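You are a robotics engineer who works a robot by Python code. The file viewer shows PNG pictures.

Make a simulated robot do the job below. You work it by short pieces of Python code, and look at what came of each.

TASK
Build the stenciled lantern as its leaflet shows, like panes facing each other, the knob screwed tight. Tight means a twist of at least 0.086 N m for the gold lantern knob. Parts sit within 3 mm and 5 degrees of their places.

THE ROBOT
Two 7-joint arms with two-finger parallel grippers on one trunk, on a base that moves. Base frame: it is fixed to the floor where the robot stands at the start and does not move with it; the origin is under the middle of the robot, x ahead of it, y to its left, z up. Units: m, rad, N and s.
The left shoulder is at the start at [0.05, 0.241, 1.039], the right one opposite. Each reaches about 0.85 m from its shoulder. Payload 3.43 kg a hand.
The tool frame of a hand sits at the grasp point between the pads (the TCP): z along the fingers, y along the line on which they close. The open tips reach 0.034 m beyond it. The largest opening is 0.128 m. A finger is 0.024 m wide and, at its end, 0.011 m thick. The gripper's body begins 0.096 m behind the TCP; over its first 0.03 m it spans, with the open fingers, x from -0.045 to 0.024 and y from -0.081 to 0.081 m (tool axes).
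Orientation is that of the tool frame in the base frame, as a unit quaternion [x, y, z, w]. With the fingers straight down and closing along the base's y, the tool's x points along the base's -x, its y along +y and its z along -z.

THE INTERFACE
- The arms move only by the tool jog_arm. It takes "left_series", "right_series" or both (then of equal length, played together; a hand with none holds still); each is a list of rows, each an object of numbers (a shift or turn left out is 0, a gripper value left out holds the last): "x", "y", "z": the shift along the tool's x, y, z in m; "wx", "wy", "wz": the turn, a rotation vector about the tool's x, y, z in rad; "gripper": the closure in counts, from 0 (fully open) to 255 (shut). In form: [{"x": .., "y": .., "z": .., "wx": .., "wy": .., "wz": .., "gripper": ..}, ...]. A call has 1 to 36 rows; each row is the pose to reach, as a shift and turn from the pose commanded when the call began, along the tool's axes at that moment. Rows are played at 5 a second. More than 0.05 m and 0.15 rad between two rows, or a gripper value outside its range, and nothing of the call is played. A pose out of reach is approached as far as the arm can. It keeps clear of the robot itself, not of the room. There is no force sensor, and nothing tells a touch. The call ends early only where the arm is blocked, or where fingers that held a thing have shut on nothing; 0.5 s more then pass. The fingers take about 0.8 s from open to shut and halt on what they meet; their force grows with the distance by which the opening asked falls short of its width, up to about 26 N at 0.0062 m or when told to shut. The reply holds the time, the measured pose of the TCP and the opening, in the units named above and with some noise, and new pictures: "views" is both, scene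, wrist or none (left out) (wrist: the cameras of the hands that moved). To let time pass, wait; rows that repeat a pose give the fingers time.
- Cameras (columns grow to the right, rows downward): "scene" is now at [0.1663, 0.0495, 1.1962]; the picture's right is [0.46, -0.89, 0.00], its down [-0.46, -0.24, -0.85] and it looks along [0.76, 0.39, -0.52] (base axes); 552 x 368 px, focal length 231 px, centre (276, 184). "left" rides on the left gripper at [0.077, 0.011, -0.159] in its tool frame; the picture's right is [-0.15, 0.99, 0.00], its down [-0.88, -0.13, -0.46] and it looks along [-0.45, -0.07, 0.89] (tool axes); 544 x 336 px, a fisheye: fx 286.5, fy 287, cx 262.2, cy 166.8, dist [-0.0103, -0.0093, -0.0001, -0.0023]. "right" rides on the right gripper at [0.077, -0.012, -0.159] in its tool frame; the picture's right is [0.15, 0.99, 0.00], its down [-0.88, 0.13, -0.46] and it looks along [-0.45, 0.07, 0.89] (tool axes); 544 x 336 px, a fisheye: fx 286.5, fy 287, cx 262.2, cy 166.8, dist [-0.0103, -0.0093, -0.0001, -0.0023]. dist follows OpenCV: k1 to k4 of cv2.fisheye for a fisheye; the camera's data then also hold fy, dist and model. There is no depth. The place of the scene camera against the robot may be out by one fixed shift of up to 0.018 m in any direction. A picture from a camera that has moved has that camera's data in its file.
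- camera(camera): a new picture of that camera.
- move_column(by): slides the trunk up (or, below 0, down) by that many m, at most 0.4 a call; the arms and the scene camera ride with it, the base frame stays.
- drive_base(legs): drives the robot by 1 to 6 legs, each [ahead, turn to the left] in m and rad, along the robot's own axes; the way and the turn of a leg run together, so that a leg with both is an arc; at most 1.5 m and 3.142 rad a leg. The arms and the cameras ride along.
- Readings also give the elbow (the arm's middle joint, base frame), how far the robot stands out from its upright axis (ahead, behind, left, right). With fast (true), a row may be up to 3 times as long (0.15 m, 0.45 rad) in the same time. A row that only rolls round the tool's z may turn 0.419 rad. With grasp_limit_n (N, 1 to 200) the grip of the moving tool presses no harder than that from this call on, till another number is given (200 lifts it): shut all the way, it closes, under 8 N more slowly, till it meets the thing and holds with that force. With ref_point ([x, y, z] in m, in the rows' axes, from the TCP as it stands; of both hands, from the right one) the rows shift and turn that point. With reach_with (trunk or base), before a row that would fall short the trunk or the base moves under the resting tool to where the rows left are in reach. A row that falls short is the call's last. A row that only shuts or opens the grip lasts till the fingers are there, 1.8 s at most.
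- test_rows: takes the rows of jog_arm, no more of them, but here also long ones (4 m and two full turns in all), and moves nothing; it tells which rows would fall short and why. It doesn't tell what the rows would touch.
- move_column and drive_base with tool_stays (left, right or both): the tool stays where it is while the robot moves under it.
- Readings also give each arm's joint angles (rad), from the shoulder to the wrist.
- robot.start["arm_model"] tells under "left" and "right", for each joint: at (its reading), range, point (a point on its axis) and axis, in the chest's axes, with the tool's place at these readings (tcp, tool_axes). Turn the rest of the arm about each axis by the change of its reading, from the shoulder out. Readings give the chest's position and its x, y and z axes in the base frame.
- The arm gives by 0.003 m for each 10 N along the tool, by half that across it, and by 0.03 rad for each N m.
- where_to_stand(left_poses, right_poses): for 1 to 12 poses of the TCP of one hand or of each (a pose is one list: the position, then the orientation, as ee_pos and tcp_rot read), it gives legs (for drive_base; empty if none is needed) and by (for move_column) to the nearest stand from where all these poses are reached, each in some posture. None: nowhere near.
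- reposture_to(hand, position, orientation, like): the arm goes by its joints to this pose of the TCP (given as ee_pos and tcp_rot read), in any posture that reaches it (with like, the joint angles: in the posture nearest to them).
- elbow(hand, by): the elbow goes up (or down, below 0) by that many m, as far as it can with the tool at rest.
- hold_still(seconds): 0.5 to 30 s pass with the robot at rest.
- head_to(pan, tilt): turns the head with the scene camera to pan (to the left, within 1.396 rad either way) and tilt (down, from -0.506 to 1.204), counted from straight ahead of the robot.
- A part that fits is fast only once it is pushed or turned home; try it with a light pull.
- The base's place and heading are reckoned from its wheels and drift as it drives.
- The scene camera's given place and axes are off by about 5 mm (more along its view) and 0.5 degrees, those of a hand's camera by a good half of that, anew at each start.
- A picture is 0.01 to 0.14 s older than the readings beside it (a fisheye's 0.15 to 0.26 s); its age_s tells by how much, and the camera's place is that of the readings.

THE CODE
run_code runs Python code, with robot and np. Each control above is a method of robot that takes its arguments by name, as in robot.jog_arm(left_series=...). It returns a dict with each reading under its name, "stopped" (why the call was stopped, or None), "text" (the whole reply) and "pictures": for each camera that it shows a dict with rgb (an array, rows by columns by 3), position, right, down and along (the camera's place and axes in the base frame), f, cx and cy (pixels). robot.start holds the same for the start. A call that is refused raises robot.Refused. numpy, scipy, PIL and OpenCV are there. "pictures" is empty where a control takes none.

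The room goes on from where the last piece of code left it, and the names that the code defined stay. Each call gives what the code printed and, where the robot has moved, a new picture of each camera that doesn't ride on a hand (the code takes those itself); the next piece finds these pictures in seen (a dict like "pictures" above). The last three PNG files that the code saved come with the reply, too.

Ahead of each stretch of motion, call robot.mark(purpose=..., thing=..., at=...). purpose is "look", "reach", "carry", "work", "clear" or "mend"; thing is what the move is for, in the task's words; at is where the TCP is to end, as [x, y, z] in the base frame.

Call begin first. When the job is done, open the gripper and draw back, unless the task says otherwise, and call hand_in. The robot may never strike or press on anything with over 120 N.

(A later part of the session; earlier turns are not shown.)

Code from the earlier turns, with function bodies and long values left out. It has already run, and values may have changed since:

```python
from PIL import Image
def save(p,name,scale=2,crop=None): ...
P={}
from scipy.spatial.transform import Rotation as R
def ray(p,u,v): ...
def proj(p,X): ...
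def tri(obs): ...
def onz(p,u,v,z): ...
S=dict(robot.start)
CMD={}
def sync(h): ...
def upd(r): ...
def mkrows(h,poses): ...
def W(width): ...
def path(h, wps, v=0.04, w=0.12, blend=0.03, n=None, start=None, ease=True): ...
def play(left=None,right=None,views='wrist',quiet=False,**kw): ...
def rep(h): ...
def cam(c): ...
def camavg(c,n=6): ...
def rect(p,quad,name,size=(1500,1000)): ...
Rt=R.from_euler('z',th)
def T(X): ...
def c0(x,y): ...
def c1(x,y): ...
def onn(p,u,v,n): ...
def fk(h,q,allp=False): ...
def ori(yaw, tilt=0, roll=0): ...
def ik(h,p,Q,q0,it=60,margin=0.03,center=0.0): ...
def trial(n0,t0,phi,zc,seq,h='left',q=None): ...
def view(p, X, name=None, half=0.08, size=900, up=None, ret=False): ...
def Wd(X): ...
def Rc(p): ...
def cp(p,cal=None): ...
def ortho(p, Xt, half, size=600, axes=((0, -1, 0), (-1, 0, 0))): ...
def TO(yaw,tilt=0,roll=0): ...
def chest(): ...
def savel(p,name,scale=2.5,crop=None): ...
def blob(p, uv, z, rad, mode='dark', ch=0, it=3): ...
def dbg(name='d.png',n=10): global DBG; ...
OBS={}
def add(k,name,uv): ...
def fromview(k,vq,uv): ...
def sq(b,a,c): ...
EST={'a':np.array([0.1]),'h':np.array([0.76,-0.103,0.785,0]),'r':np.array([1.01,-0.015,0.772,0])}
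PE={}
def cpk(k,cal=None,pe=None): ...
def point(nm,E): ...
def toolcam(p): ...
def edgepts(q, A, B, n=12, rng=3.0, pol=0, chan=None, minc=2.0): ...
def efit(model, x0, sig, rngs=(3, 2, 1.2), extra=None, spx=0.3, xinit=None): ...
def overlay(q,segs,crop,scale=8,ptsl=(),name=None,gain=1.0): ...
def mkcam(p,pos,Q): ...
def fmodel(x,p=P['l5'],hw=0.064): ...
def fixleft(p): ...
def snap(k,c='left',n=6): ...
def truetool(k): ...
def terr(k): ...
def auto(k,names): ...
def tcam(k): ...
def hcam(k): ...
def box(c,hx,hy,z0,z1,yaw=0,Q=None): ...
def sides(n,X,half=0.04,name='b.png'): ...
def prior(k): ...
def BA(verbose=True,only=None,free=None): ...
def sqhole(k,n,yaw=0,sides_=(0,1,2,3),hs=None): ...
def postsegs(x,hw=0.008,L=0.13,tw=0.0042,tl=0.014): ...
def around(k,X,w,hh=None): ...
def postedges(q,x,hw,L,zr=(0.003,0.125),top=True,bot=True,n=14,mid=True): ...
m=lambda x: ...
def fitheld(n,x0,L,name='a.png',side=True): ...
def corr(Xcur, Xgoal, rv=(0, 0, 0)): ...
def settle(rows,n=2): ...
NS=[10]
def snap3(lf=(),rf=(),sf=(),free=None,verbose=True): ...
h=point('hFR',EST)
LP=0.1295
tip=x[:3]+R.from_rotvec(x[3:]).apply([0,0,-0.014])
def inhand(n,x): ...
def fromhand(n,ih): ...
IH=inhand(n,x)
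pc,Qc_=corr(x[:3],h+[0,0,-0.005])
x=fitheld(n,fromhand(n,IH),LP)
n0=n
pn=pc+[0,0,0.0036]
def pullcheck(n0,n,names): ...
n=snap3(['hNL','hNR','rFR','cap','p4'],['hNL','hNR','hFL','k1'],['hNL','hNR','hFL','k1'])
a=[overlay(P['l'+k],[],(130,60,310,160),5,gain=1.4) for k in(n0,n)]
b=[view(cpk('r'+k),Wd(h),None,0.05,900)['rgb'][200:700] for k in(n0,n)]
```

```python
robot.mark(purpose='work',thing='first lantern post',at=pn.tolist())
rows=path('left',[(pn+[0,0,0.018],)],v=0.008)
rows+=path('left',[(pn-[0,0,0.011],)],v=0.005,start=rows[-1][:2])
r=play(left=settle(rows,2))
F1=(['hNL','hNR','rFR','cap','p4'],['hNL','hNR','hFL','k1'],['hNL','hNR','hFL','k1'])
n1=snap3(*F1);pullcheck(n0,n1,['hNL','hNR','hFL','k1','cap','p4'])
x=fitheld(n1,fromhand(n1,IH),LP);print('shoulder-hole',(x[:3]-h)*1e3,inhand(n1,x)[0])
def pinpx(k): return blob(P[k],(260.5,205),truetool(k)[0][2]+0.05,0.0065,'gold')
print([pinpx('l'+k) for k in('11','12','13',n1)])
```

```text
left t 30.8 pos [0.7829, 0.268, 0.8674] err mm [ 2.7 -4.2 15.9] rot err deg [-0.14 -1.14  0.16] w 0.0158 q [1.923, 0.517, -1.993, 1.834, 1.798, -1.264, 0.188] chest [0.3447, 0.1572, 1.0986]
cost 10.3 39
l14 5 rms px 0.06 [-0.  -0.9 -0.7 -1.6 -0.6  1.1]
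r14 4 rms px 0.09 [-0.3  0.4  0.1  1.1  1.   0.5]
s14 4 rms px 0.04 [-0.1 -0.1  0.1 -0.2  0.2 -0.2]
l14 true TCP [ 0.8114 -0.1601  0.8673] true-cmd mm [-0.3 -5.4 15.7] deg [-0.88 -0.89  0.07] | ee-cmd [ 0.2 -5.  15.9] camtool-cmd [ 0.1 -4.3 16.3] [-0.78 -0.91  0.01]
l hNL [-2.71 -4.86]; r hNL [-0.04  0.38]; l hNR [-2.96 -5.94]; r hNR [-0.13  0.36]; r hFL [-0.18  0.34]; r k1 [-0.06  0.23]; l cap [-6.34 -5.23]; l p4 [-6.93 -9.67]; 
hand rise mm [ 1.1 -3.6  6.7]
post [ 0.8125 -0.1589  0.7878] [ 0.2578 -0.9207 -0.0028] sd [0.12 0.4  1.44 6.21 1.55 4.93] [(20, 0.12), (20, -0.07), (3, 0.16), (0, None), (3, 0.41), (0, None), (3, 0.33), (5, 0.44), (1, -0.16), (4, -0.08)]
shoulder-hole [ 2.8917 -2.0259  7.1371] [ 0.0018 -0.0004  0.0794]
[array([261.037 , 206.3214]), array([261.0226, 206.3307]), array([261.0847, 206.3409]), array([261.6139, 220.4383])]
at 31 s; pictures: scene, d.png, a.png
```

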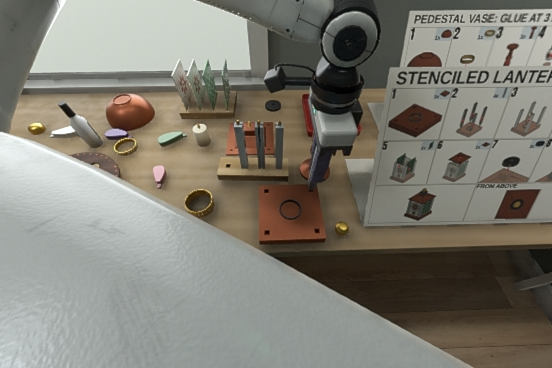

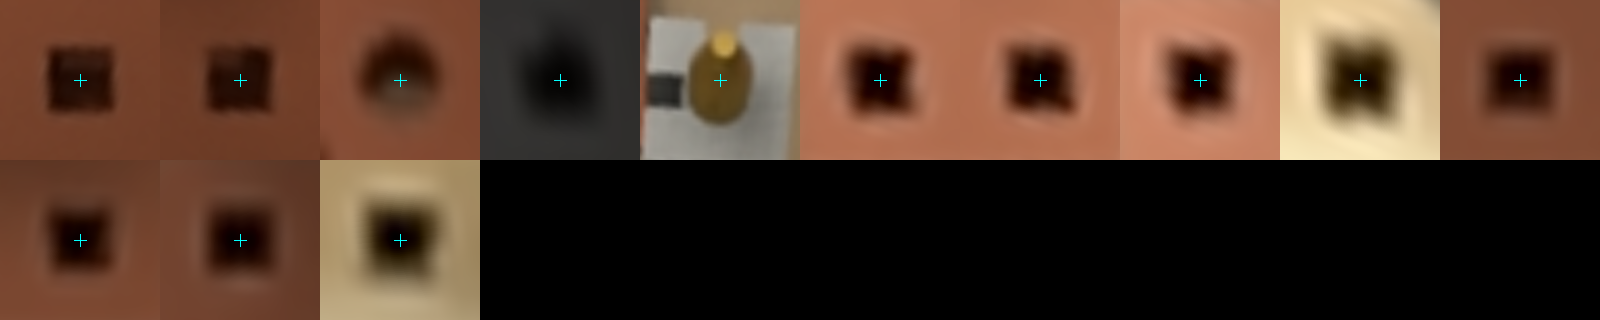

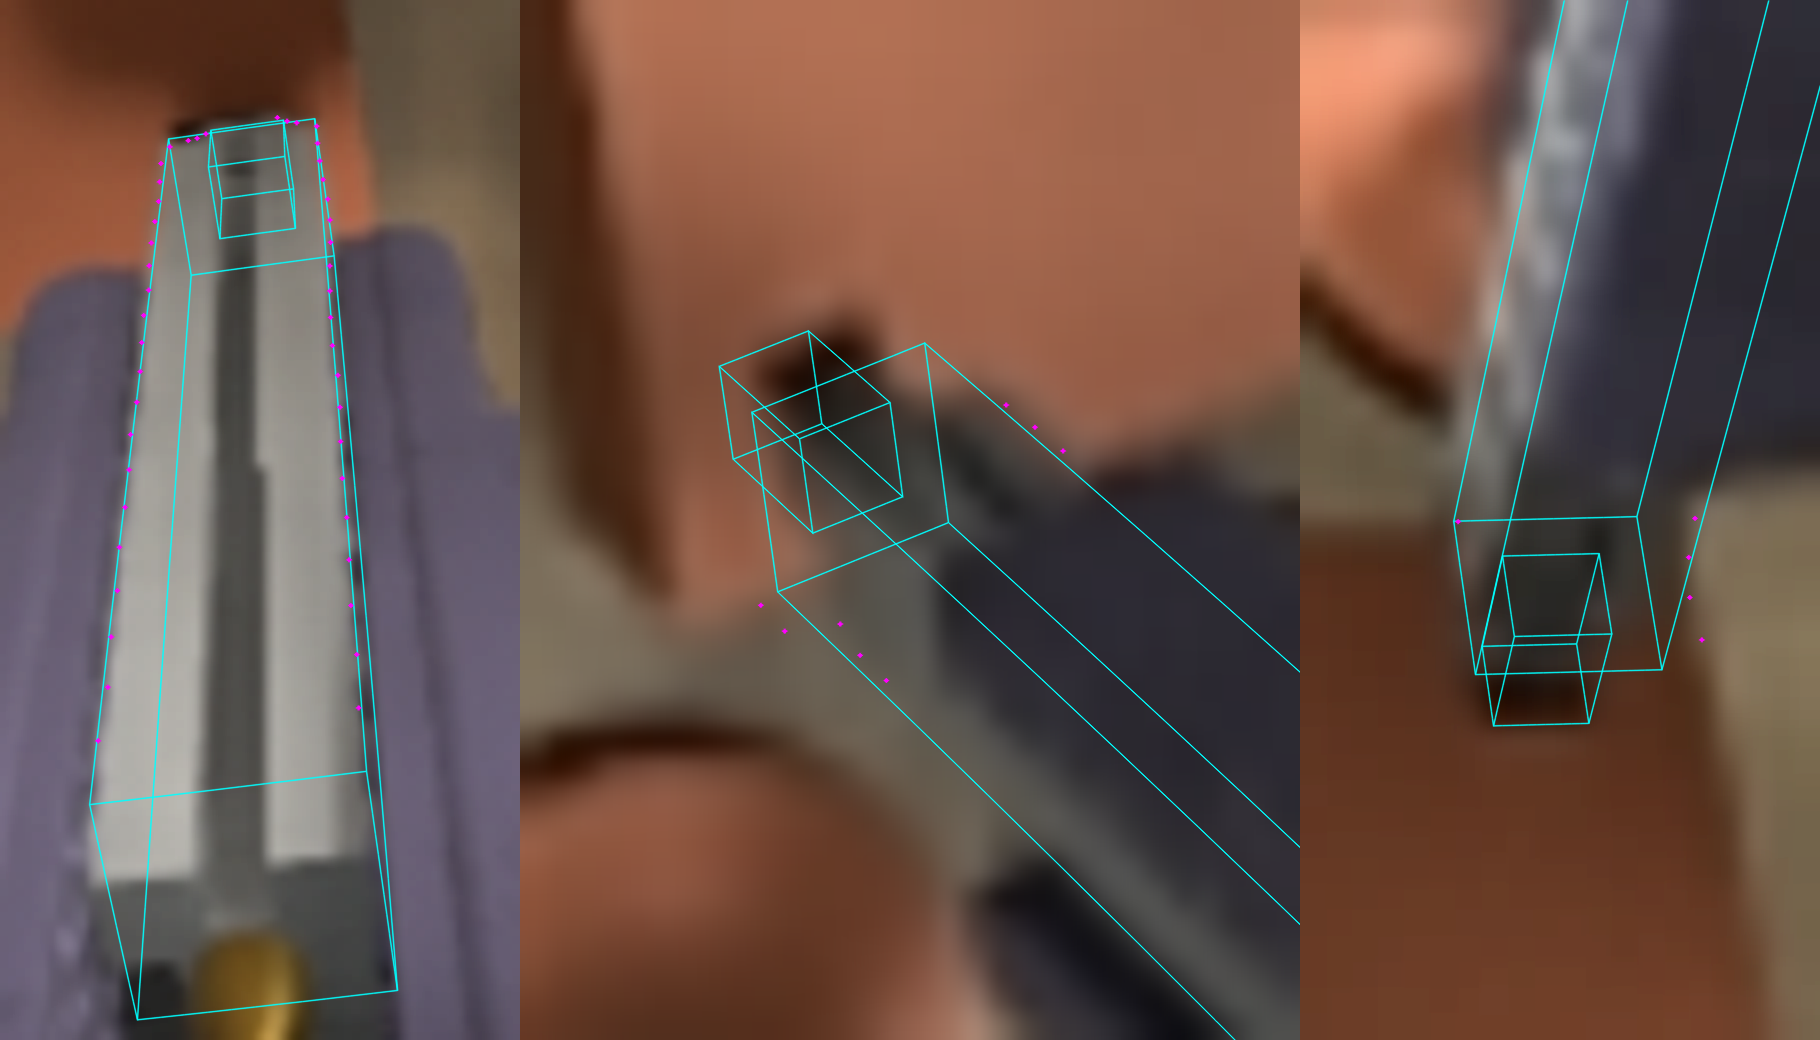

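```python
robot.mark(purpose='mend',thing='first lantern post',at=(pn+[0,0,0.012]).tolist())
r=play(left=settle(path('left',[(pn+[0,0,0.012],)],v=0.008),2))
n=snap3(*F1)
x0=fromhand(n,(IH[0]+[0.003,0,-0.009],IH[1]));x0[3]+=0.025
x=fitheld(n,x0,LP);x=fitheld(n,x,LP);print(inhand(n,x)[0])
tip=x[:3]+R.from_rotvec(x[3:]).apply([0,0,-0.014]);print('tip-hole',(tip-h)*1e3)
```

```text
left t 32.3 pos [0.7807, 0.2721, 0.8748] err mm [ 0.5 -0.1  0.3] rot err deg [-0.03 -0.27 -0.1 ] w 0.0158 q [1.934, 0.524, -1.979, 1.836, 1.82, -1.292, 0.182] chest [0.3461, 0.1578, 1.1]
cost 11.0 39
l15 5 rms px 0.07 [ 0.6  1.  -0.4 -1.2 -0.7  0.9]
r15 4 rms px 0.06 [ 0.1  0.6  0.2  2.1 -0.3 -0.2]
s15 4 rms px 0.06 [-0.  -0.  -0.  -0.   0.1 -0.3]
l15 true TCP [ 0.8105 -0.1564  0.8741] true-cmd mm [-1.2 -1.7 -0.4] deg [-0.12 -0.19  0.04] | ee-cmd [ 0.4 -0.3  0.3] camtool-cmd [-2.2 -2.  -0.2] [-0.04 -0.2  -0.01]
post [ 0.8109 -0.1524  0.801 ] [ 2.347  -0.3899  0.1028] sd [0.1  0.15 0.52 2.45 1.12 5.26] [(20, 0.05), (20, -0.06), (3, 0.25), (3, 0.04), (3, 0.58), (3, -0.05), (6, -0.17), (5, 0.02), (5, 0.2), (5, -0.14)]
post [ 0.8109 -0.1524  0.801 ] [ 2.3655 -0.399   0.2158] sd [0.1  0.15 0.44 2.1  1.1  5.04] [(20, 0.05), (20, -0.06), (3, 0.19), (3, 0.04), (3, 0.6), (3, -0.08), (6, -0.17), (5, 0.0), (5, 0.18), (5, -0.17)]
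[ 0.0036 -0.0001  0.0731]
tip-hole [1.4194 5.0588 6.3286]
at 32 s; pictures: scene, d.png, a.png
```

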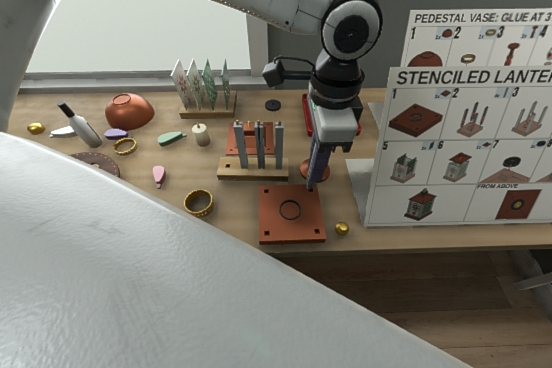

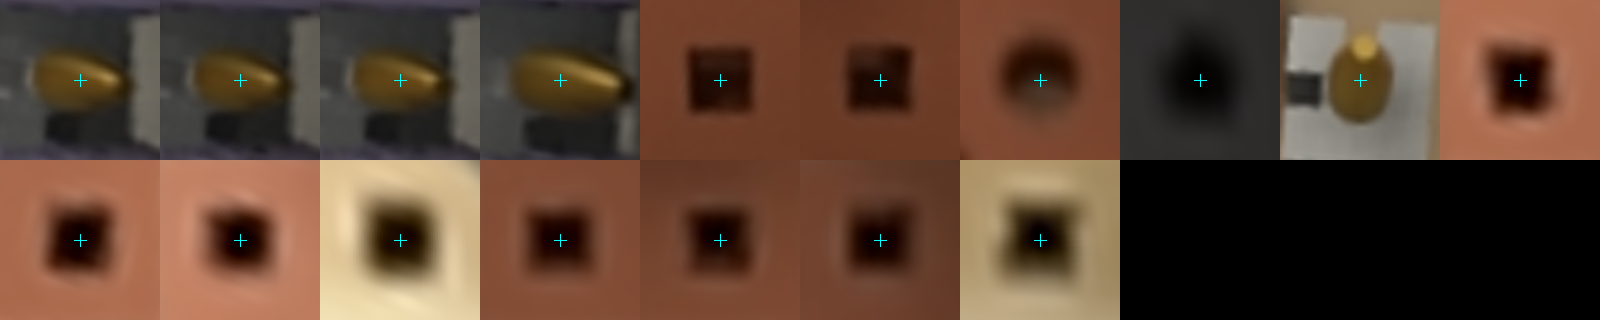

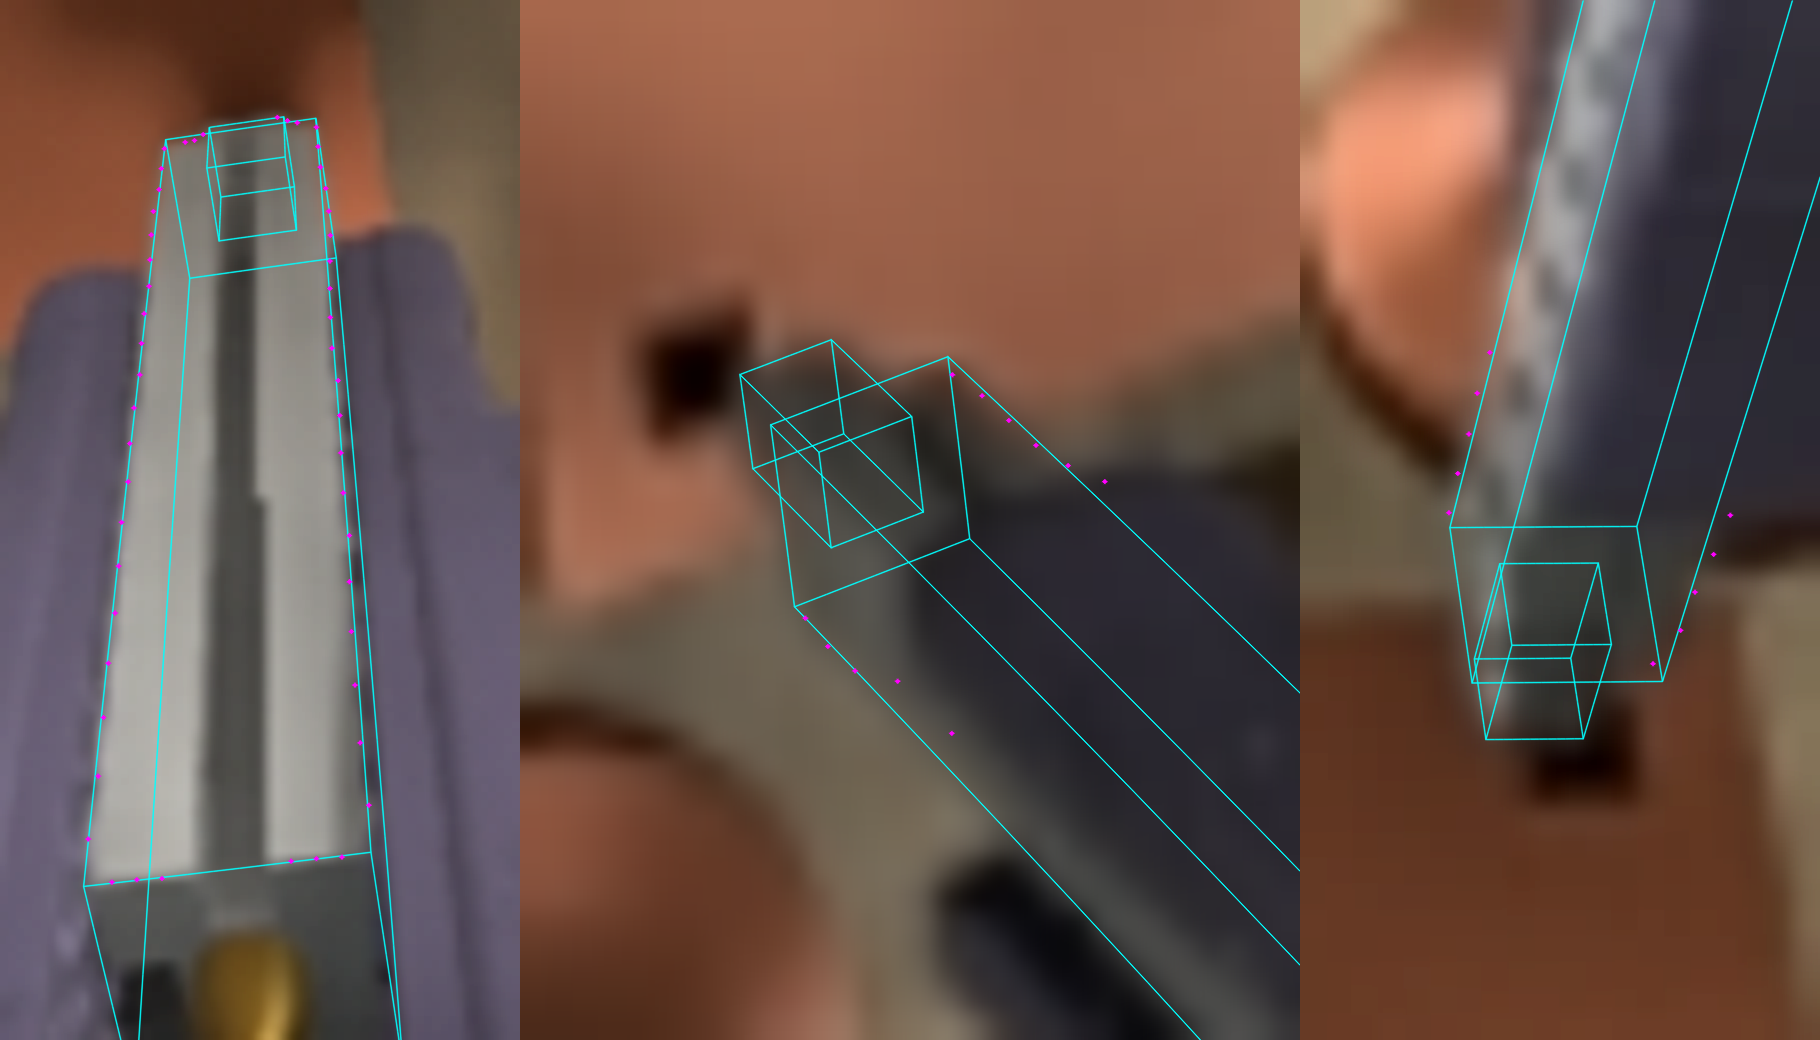

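```python
IH=inhand(n,x);TL=0.0135
def tipof(x): return x[:3]+R.from_rotvec(x[3:6]).apply([0,0,-TL])
def measpost(F,h):
    global IH,x,n
    n=snap3(*F,verbose=False);x=fitheld(n,fromhand(n,IH),LP);IH=inhand(n,x);print('inhand',IH[0],'tip-hole',((tipof(x)-h)*1e3).round(2))
pc,Qc_=corr(tipof(x),h+[0,0,0.0015],-x[3:]*[1,1,0.5])
r=play(left=settle(path('left',[(pc,Qc_)],n=3)))
measpost(F1,h)
```

```text
left t 33.4 pos [0.7812, 0.27, 0.8686] err mm [ 1.  -0.5 -0.7] rot err deg [-0.08  0.03  0.01] w 0.0158 q [1.936, 0.55, -1.993, 1.859, 1.813, -1.241, 0.171] chest [0.3472, 0.158, 1.0982]
l16 true TCP [ 0.8101 -0.1572  0.8686] true-cmd mm [-0.8 -1.  -0.6] deg [-0.13  0.08 -0.26] | ee-cmd [ 0.6 -1.  -0.7] camtool-cmd [-1.  -2.1 -0.4] [ 0.    0.14 -0.14]
post [ 0.8096 -0.1565  0.7951] [-0.0498  0.293  -0.1033] sd [0.1  0.16 0.45 2.01 1.13 4.91] [(20, 0.09), (20, -0.1), (3, 0.17), (3, 0.01), (3, 0.44), (3, -0.08), (6, -0.06), (3, -0.27), (5, 0.32), (4, -0.23)]
inhand [ 0.0033 -0.0001  0.0735] tip-hole [-0.1   0.33  0.89]
at 33 s; pictures: scene, d.png, a.png
```

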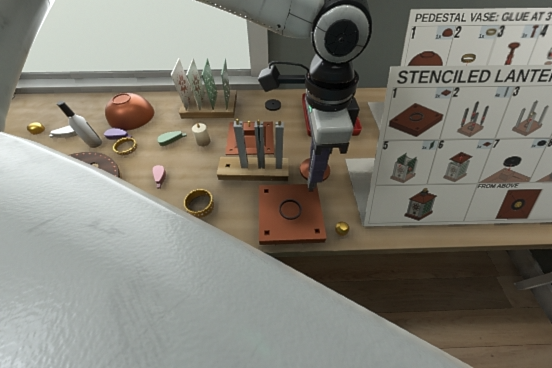

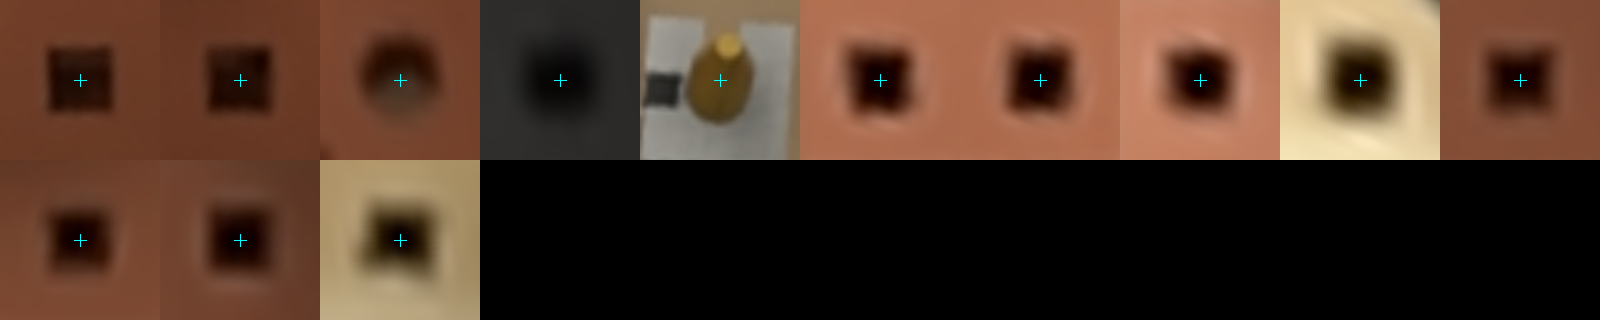

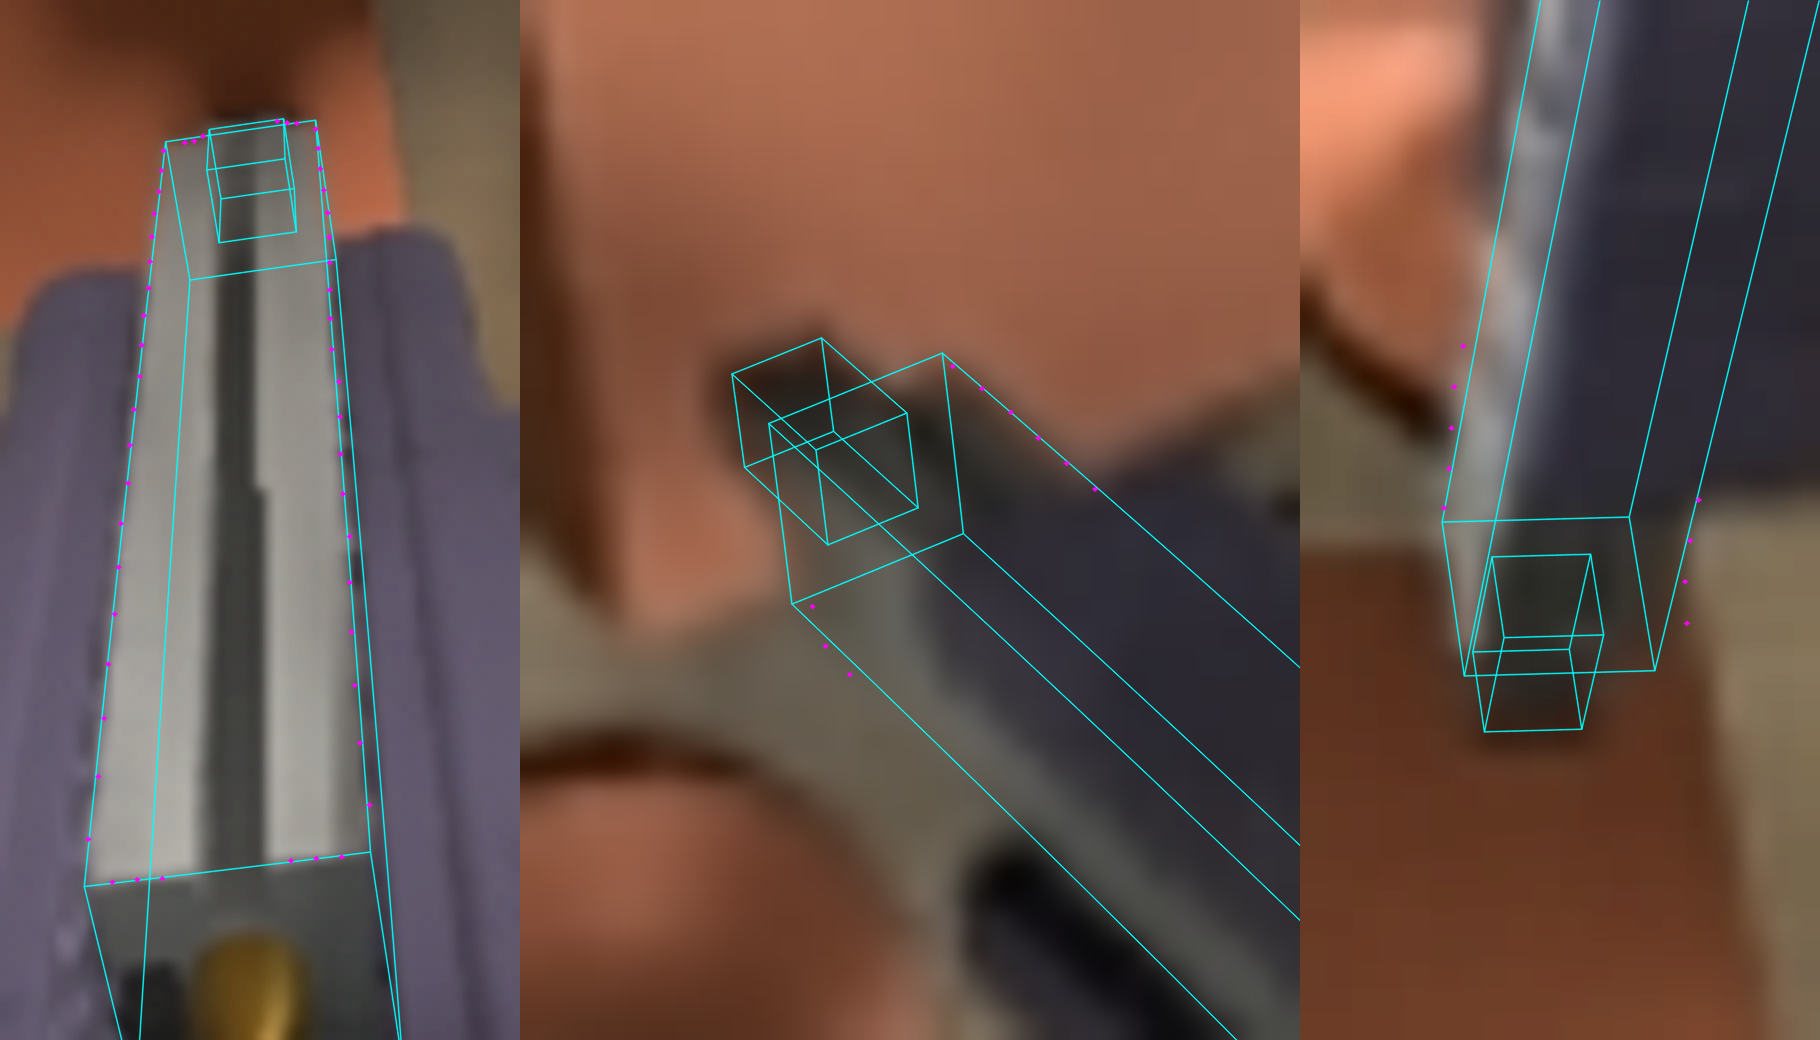

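```python
def camz():
    p=cam('left');fixleft(p);return p['toolc'][0]
def enter(d=0.006,lat=(0,0)):
    pc,Q=CMD['left'];z0=camz()[2];e0=S['left_ee_pos'][2]
    play(left=path('left',[(pc+Wd([lat[0],lat[1],-d]),)],n=3),quiet=True);dz=z0-camz()[2];de=e0-S['left_ee_pos'][2]
    print('enter: asked',d,'went',round(dz,4),round(de,4));return (dz+de)/2>d-0.002
pn=CMD['left'][0]-[0,0,x[2]-h[2]];Qc_=CMD['left'][1]
robot.mark(purpose='work',thing='first lantern post',at=pn.tolist())
if enter():
    for dz,k in((-0.010,1),(0.0015,2)):
        play(left=settle(path('left',[(pn+[0,0,dz],)],v=0.005),k))
        n0=n;measpost(F1,h);pullcheck(n0,n,['hNL','hNR','hFL','k1','cap','p4']);print('shoulder-hole',(x[:3]-h)*1e3)
```

```text
enter: asked 0.006 went 0.0062 0.0051
left t 35.8 pos [0.7798, 0.2701, 0.8532] err mm [-0.4 -0.4  8.3] rot err deg [ 0.32 -0.2  -0.14] w 0.0158 q [1.899, 0.539, -2.007, 1.854, 1.775, -1.218, 0.185] chest [0.3457, 0.1579, 1.0974]
l17 true TCP [ 0.8097 -0.1575  0.8524] true-cmd mm [-1.2 -1.4  7.6] deg [ 0.14 -0.23 -0.08] | ee-cmd [-0.6 -0.2  8.3] camtool-cmd [-0.7 -1.8  7.5] [ 0.23 -0.32 -0.11]
post [ 0.8095 -0.1567  0.7795] [-0.0125  0.0211  0.0897] sd [0.11 0.15 0.45 1.96 1.12 4.61] [(20, 0.09), (20, -0.12), (3, 0.04), (3, 0.01), (3, 0.24), (3, -0.12), (6, -0.2), (4, -0.02), (5, 0.23), (3, 0.23)]
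inhand [ 0.0032 -0.0002  0.0729] tip-hole [ -0.09   0.21 -14.7 ]
l hNL [-7.6   0.82]; r hNL [0.01 0.46]; l hNR [-5.83  6.73]; r hNR [-0.04  0.45]; r hFL [-0.1   0.36]; r k1 [-0.07  0.35]; l cap [7.18 2.89]; l p4 [19.21  3.52]; 
hand rise mm [  0.3   0.3 -16.4]
shoulder-hole [-0.0859  0.2096 -1.2029]
left t 37.3 pos [0.7796, 0.2694, 0.8562] err mm [-0.6 -1.1 -0.2] rot err deg [ 0.16 -0.24 -0.14] w 0.0158 q [1.904, 0.545, -2.002, 1.864, 1.773, -1.222, 0.19] chest [0.3479, 0.1583, 1.0985]
l18 true TCP [ 0.8095 -0.1573  0.8541] true-cmd mm [-1.4 -1.2 -2.3] deg [-0.01 -0.29 -0.08] | ee-cmd [-1.1 -0.7 -0.2] camtool-cmd [-0.6 -1.4 -1.4] [ 0.02 -0.39 -0.07]
post [ 0.8095 -0.1566  0.7812] [-0.1842 -0.0432  0.1184] sd [0.1  0.15 0.43 1.77 1.08 4.59] [(20, 0.07), (20, -0.09), (3, 0.05), (3, 0.0), (3, 0.16), (3, -0.11), (5, -0.18), (3, -0.05), (5, 0.11), (2, 0.28)]
inhand [ 0.0032 -0.0001  0.0728] tip-hole [ -0.1    0.2  -12.96]
l hNL [ 0.74 -0.1 ]; r hNL [ 0.01 -0.53]; l hNR [ 0.59 -0.67]; r hNR [ 0.08 -0.5 ]; r hFL [ 0.18 -0.42]; r k1 [ 0.08 -0.38]; l cap [-0.89 -0.24]; l p4 [-1.43  0.24]; 
hand rise mm [0.1 0.4 2.6]
shoulder-hole [-0.1124  0.2423  0.5415]
at 37 s; pictures: scene, d.png, a.png
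```

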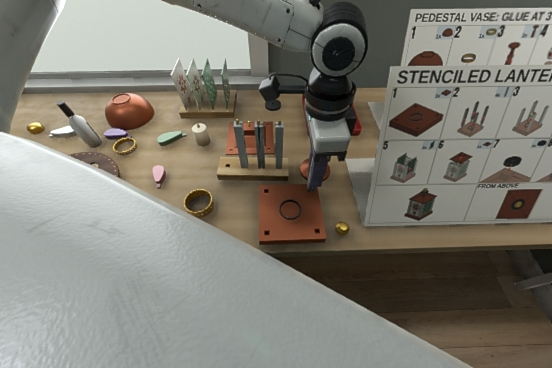

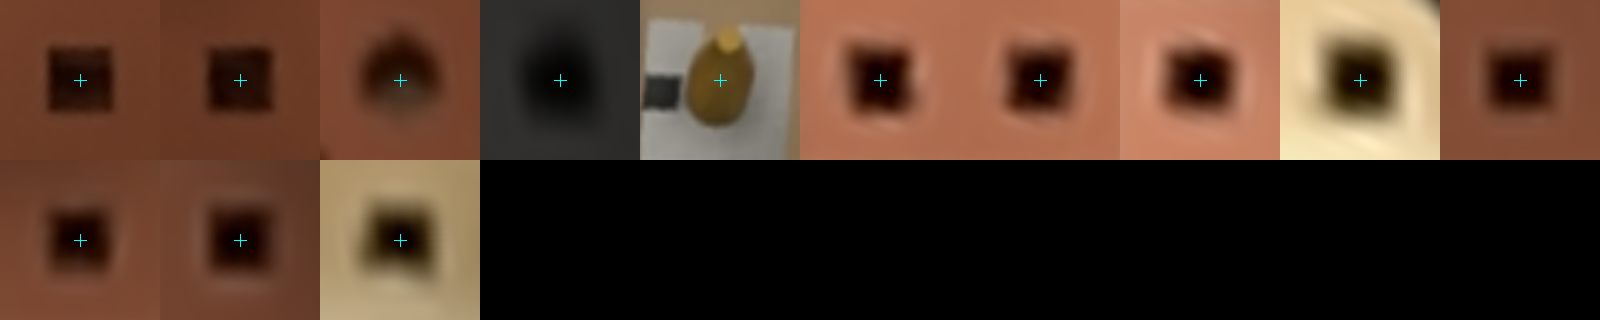

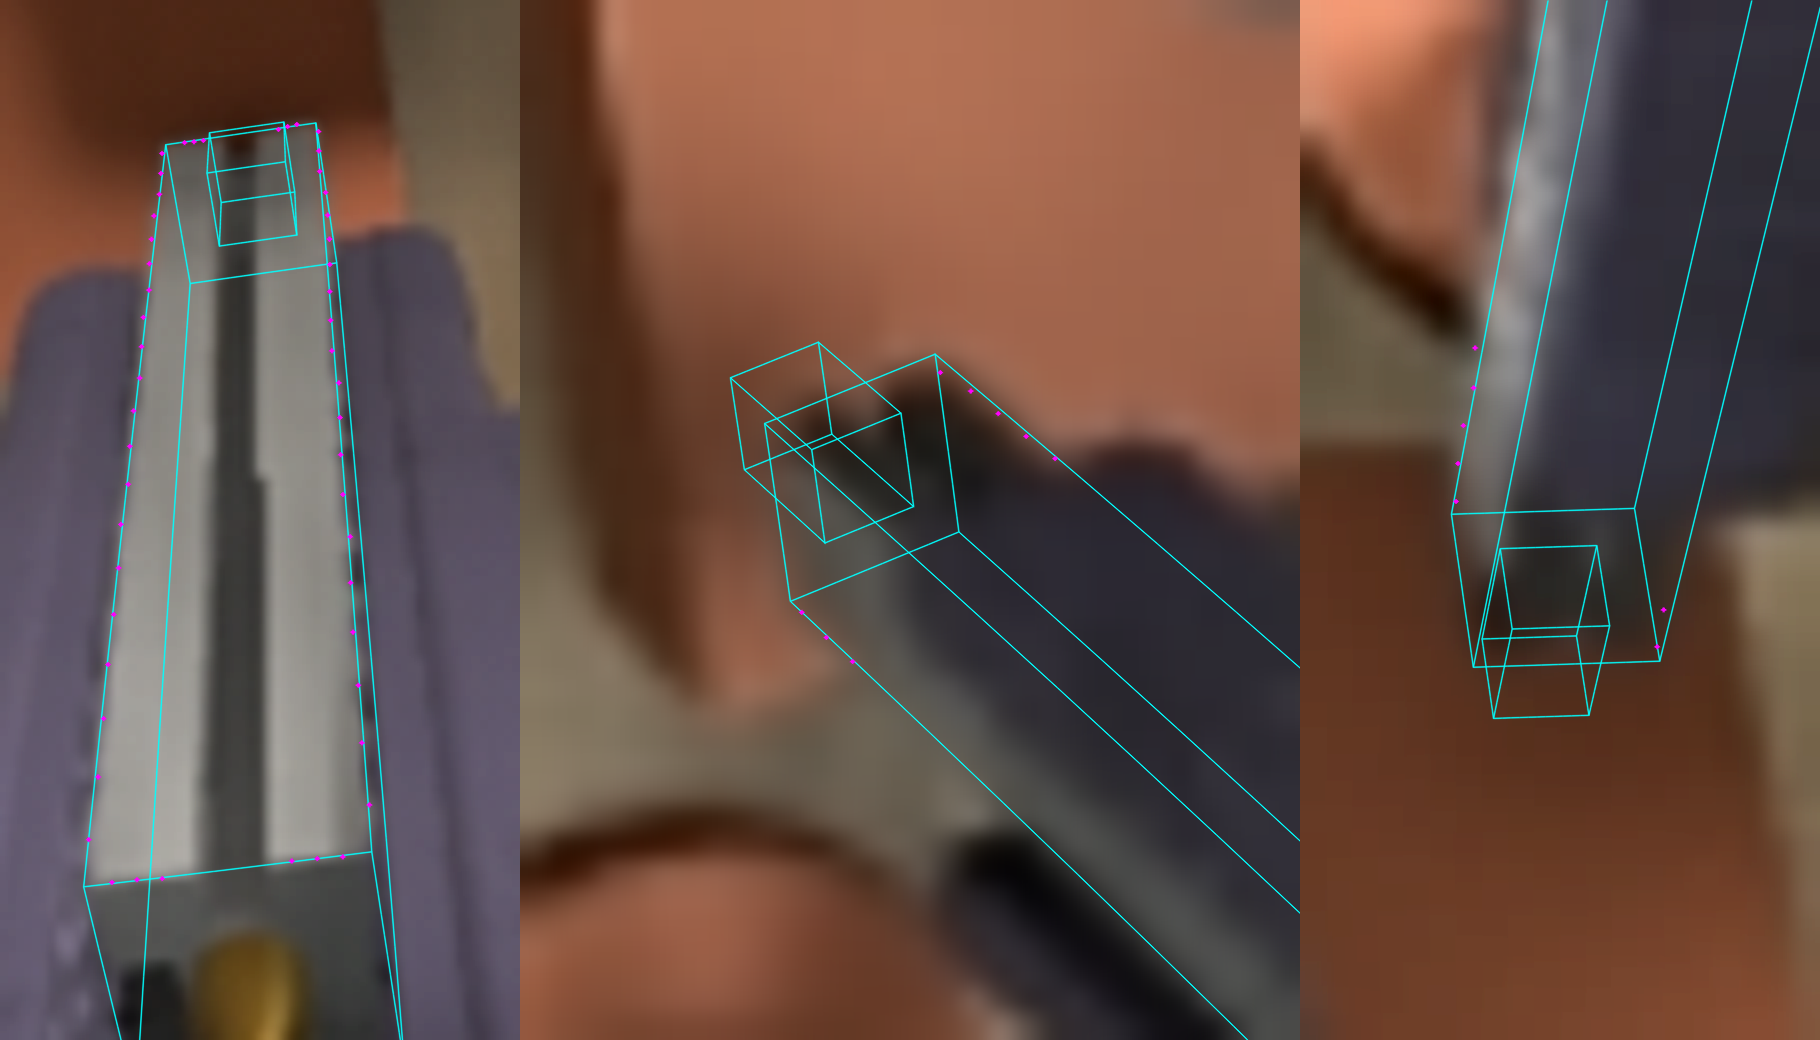

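```python
pc,Qc_=CMD['left'];pc=pc-[0,0,0.0035]
play(left=[(pc,Qc_,None),(pc,Qc_,None)],quiet=True)
def release(w,thing):
    pc,Q=CMD['left'];robot.mark(purpose='clear',thing=thing,at=pc.tolist());play(left=[(pc,Q,W(w))],quiet=True)
release(0.032,'first lantern post')
ER=np.array([-0.002,-0.0003,-0.001]);EQ=R.from_rotvec(Wd(np.radians([0.05,0.2,0])))
def topost(k,thing):
    pc=CMD['left'][0];tg=Wd(np.r_[EST[k][:2],0.859]-ER);Qg=EQ.inv()*TO(-93.1)
    robot.mark(purpose='reach',thing=thing,at=tg.tolist())
    play(left=settle(path('left',[(np.r_[pc[:2],0.99],),(np.r_[tg[:2],0.99],Qg),(tg,)],v=0.035,blend=0.022),1))
topost('p2','second lantern post')
n=snap3(['hNL','rNL','rFL','rFR','cap'],['hNL','hNR','hFL'],['hNL','hNR','hFL'])
print('TCP-post',(T(truetool('l'+n)[0])-EST['p2'])*1e3)
savel(P['l'+n],'a.png');sides(n,h+[0,0,0.06],0.1)
```

```text
left t 42.0 pos [0.7717, 0.4419, 0.8607] err mm [-0.2  1.6  0.7] rot err deg [ 0.18 -0.08 -0.11] w 0.0319 q [1.969, 1.028, -2.066, 1.955, 1.7, -1.36, -0.229] chest [0.3476, 0.1583, 1.0983]
cost 14.6 35
l19 5 rms px 0.06 [ 0.4 -0.5  2.5 -1.2 -2.  -2.3]
r19 3 rms px 0.04 [ 0.5  0.3  0.2  1.5 -1.7 -1. ]
s19 3 rms px 0.06 [-0.1 -0.1  0.  -0.1  0.1 -0.1]
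l19 true TCP [ 0.8892 -0.0052  0.8623] true-cmd mm [ 0.6 -0.2  2.3] deg [-0.01 -0.12 -0.3 ] | ee-cmd [0.6 1.5 0.7] camtool-cmd [ 0.5  0.7 -0.2] [ 0.11 -0.06 -0.17]
TCP-post [  2.569    0.1077 -48.6849]
at 42 s; pictures: scene, d.png, a.png, b.png
```

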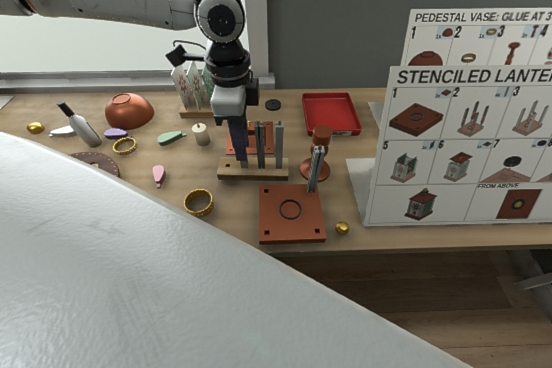

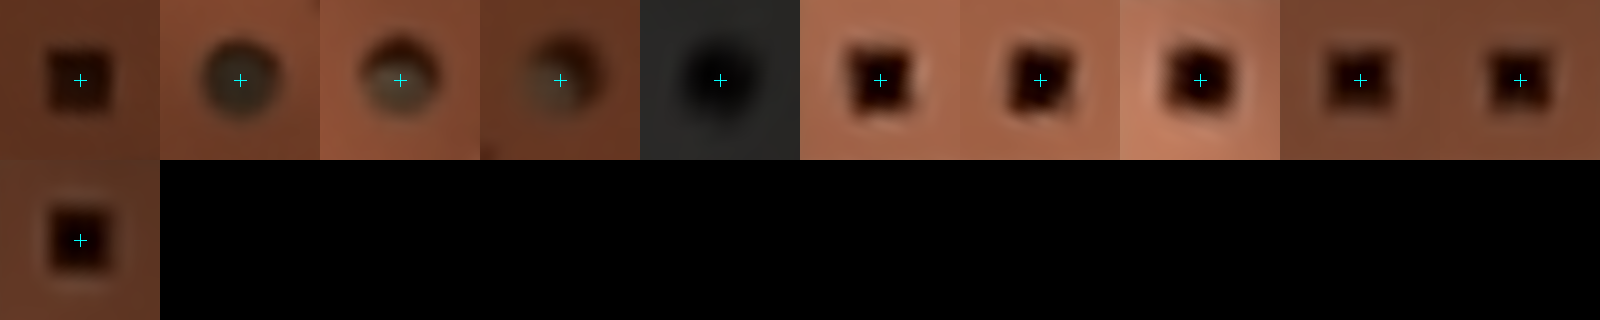

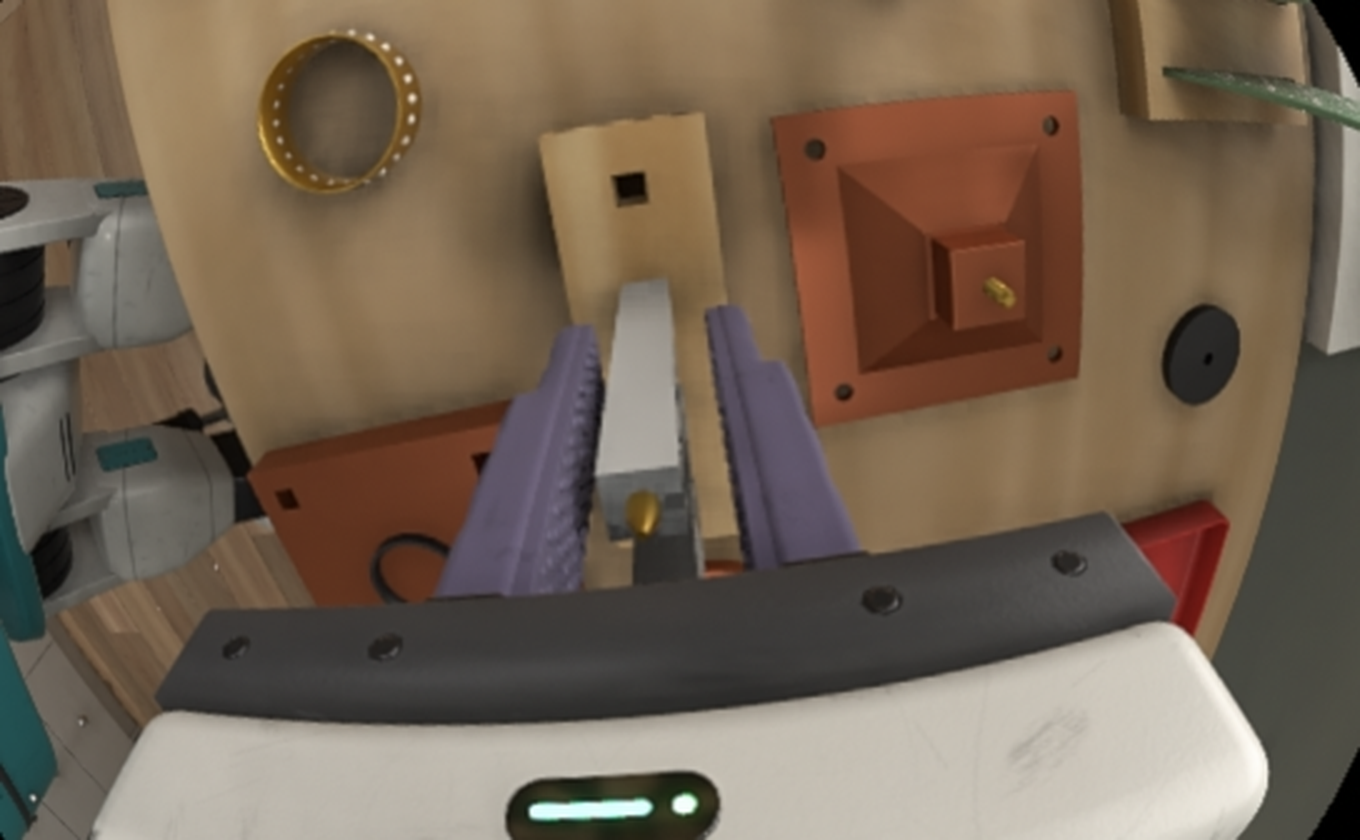

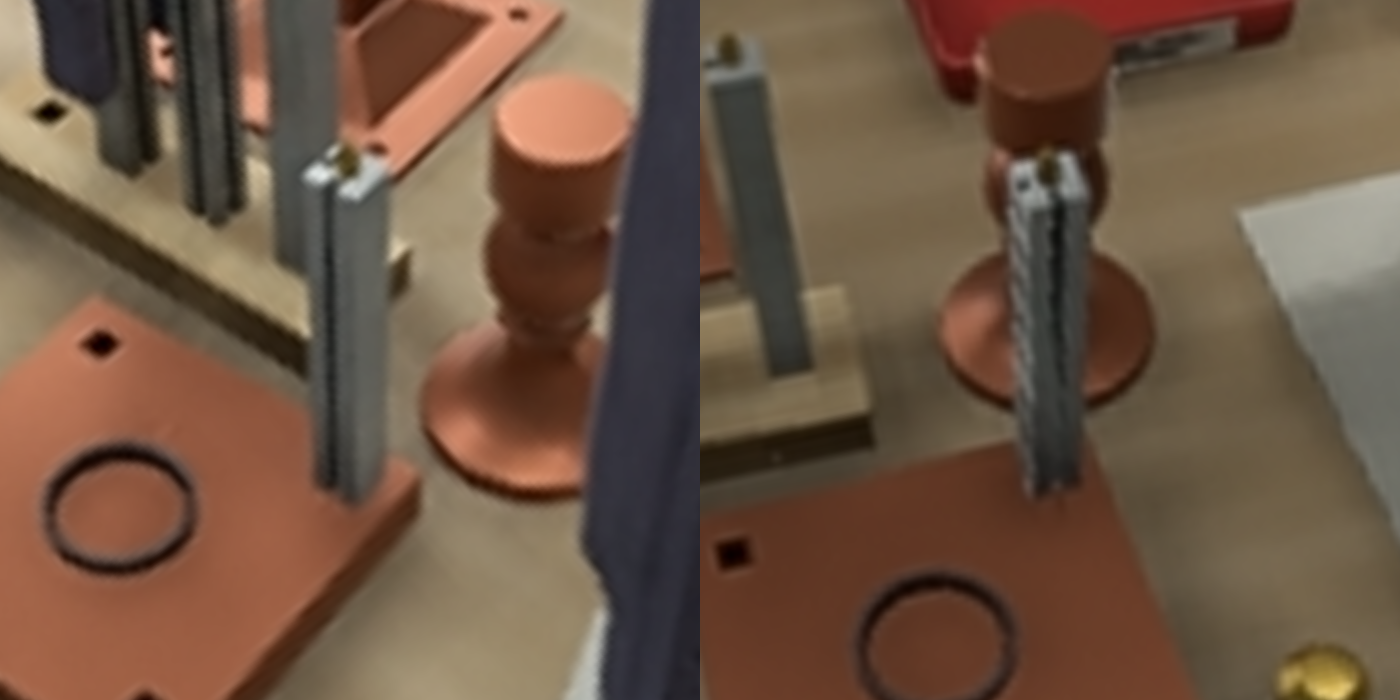

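```python
def grab(dxy,wmid=0.026,**kw):
    pc,Q=CMD['left'];pc=pc+Wd([dxy[0],dxy[1],0])
    play(left=[(pc,Q,None),(pc,Q,255)],**kw)
def test(rows,h='left'):
    r=robot.test_rows(**{h+'_series':mkrows(h,rows[-36:] if len(rows)>36 else rows)});print('TEST',r['text'][:400]);return r
def carrypost(h,via,thing,err=(-0.0005,-0.001,0)):
    pc=CMD['left'][0];z=pc[2]+0.035;tg=Wd(np.r_[h[:2],0]-err)
    rows=path('left',[(np.r_[pc[:2],z-0.012],)],v=0.01)
    rows=rows[:-1]+path('left',[(np.r_[pc[:2],z+.004],)]+[(Wd([*v,z+.004]),) for v in via]+[(tg+[0,0,z+.004],EQ.inv()*TO(-90+np.degrees(EST['h'][3]))),(tg+[0,0,z-0.012],)],v=0.03,blend=0.012,start=rows[-2][:2])
    robot.mark(purpose='carry',thing=thing,at=(tg+[0,0,pc[2]+0.003]).tolist());return settle(rows)
grab(-(T(truetool('l'+n)[0])-EST['p2']))
h=point('hNL',EST);rows=carrypost(h,[(0.82,-0.005)],'second lantern post');r=test(rows);print(r)
```

```text
left t 42.9 pos [0.771, 0.4395, 0.8614] err mm [1.3 0.6 1.4] rot err deg [ 0.18 -0.08 -0.11] w 0.0156 q [1.969, 1.025, -2.065, 1.963, 1.7, -1.358, -0.218] chest [0.3476, 0.1583, 1.0984]
TEST every row is in reach
{'stopped': None, 'text': 'every row is in reach', 'every row is in reach': '', 'pictures': {}}
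at 43 s; pictures: scene
```

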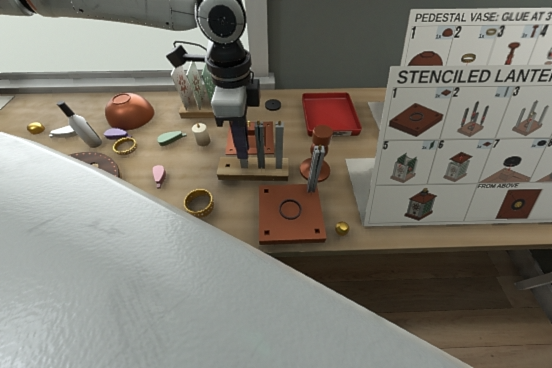

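```python
print([tuple(T(a[0]).round(3)) for a in rows[:8]])
play(left=rows)
IH=(np.array([0,-0.0002,0.083]),TO(-90).inv()*Rt)
F2=(['hFL','k1','rNL','rNR'],['hNR','hFL','k1'],['hNR','k1'])
measpost(F2,h);savel(P['l'+n],'b.png')
```

```text
[(np.float64(0.886), np.float64(-0.005), np.float64(0.862)), (np.float64(0.886), np.float64(-0.005), np.float64(0.867)), (np.float64(0.886), np.float64(-0.005), np.float64(0.876)), (np.float64(0.886), np.float64(-0.005), np.float64(0.881)), (np.float64(0.886), np.float64(-0.005), np.float64(0.888)), (np.float64(0.877), np.float64(-0.005), np.float64(0.899)), (np.float64(0.849), np.float64(-0.005), np.float64(0.899)), (np.float64(0.822), np.float64(-0.006), np.float64(0.899))]
left t 46.3 pos [0.6418, 0.3065, 0.8831] err mm [-0.8 -0.2  0.1] rot err deg [ 0.    0.3  -0.11] w 0.0156 q [2.035, 0.756, -1.962, 2.389, 1.761, -1.292, 0.504] chest [0.346, 0.1583, 1.0977]
l20 true TCP [ 0.7082 -0.0565  0.8835] true-cmd mm [-1.6 -0.6  0.5] deg [ 0.13  0.15 -0.12] | ee-cmd [-0.8  0.2  0.1] camtool-cmd [-1.7 -2.2  0.3] [ 0.13  0.09 -0.34]
post [ 0.7081 -0.0553  0.8013] [ 0.0793  0.0149 -0.2019] sd [0.11 0.15 0.5  1.81 1.1  5.57] [(20, 0.05), (20, -0.0), (3, -0.17), (3, -0.12), (3, 0.1), (3, -0.13), (6, 0.09), (6, 0.24), (5, -0.22), (5, 0.07)]
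inhand [ 0.0011 -0.0002  0.0822] tip-hole [-1.26  1.62  7.1 ]
at 46 s; pictures: scene, d.png, a.png, b.png
```

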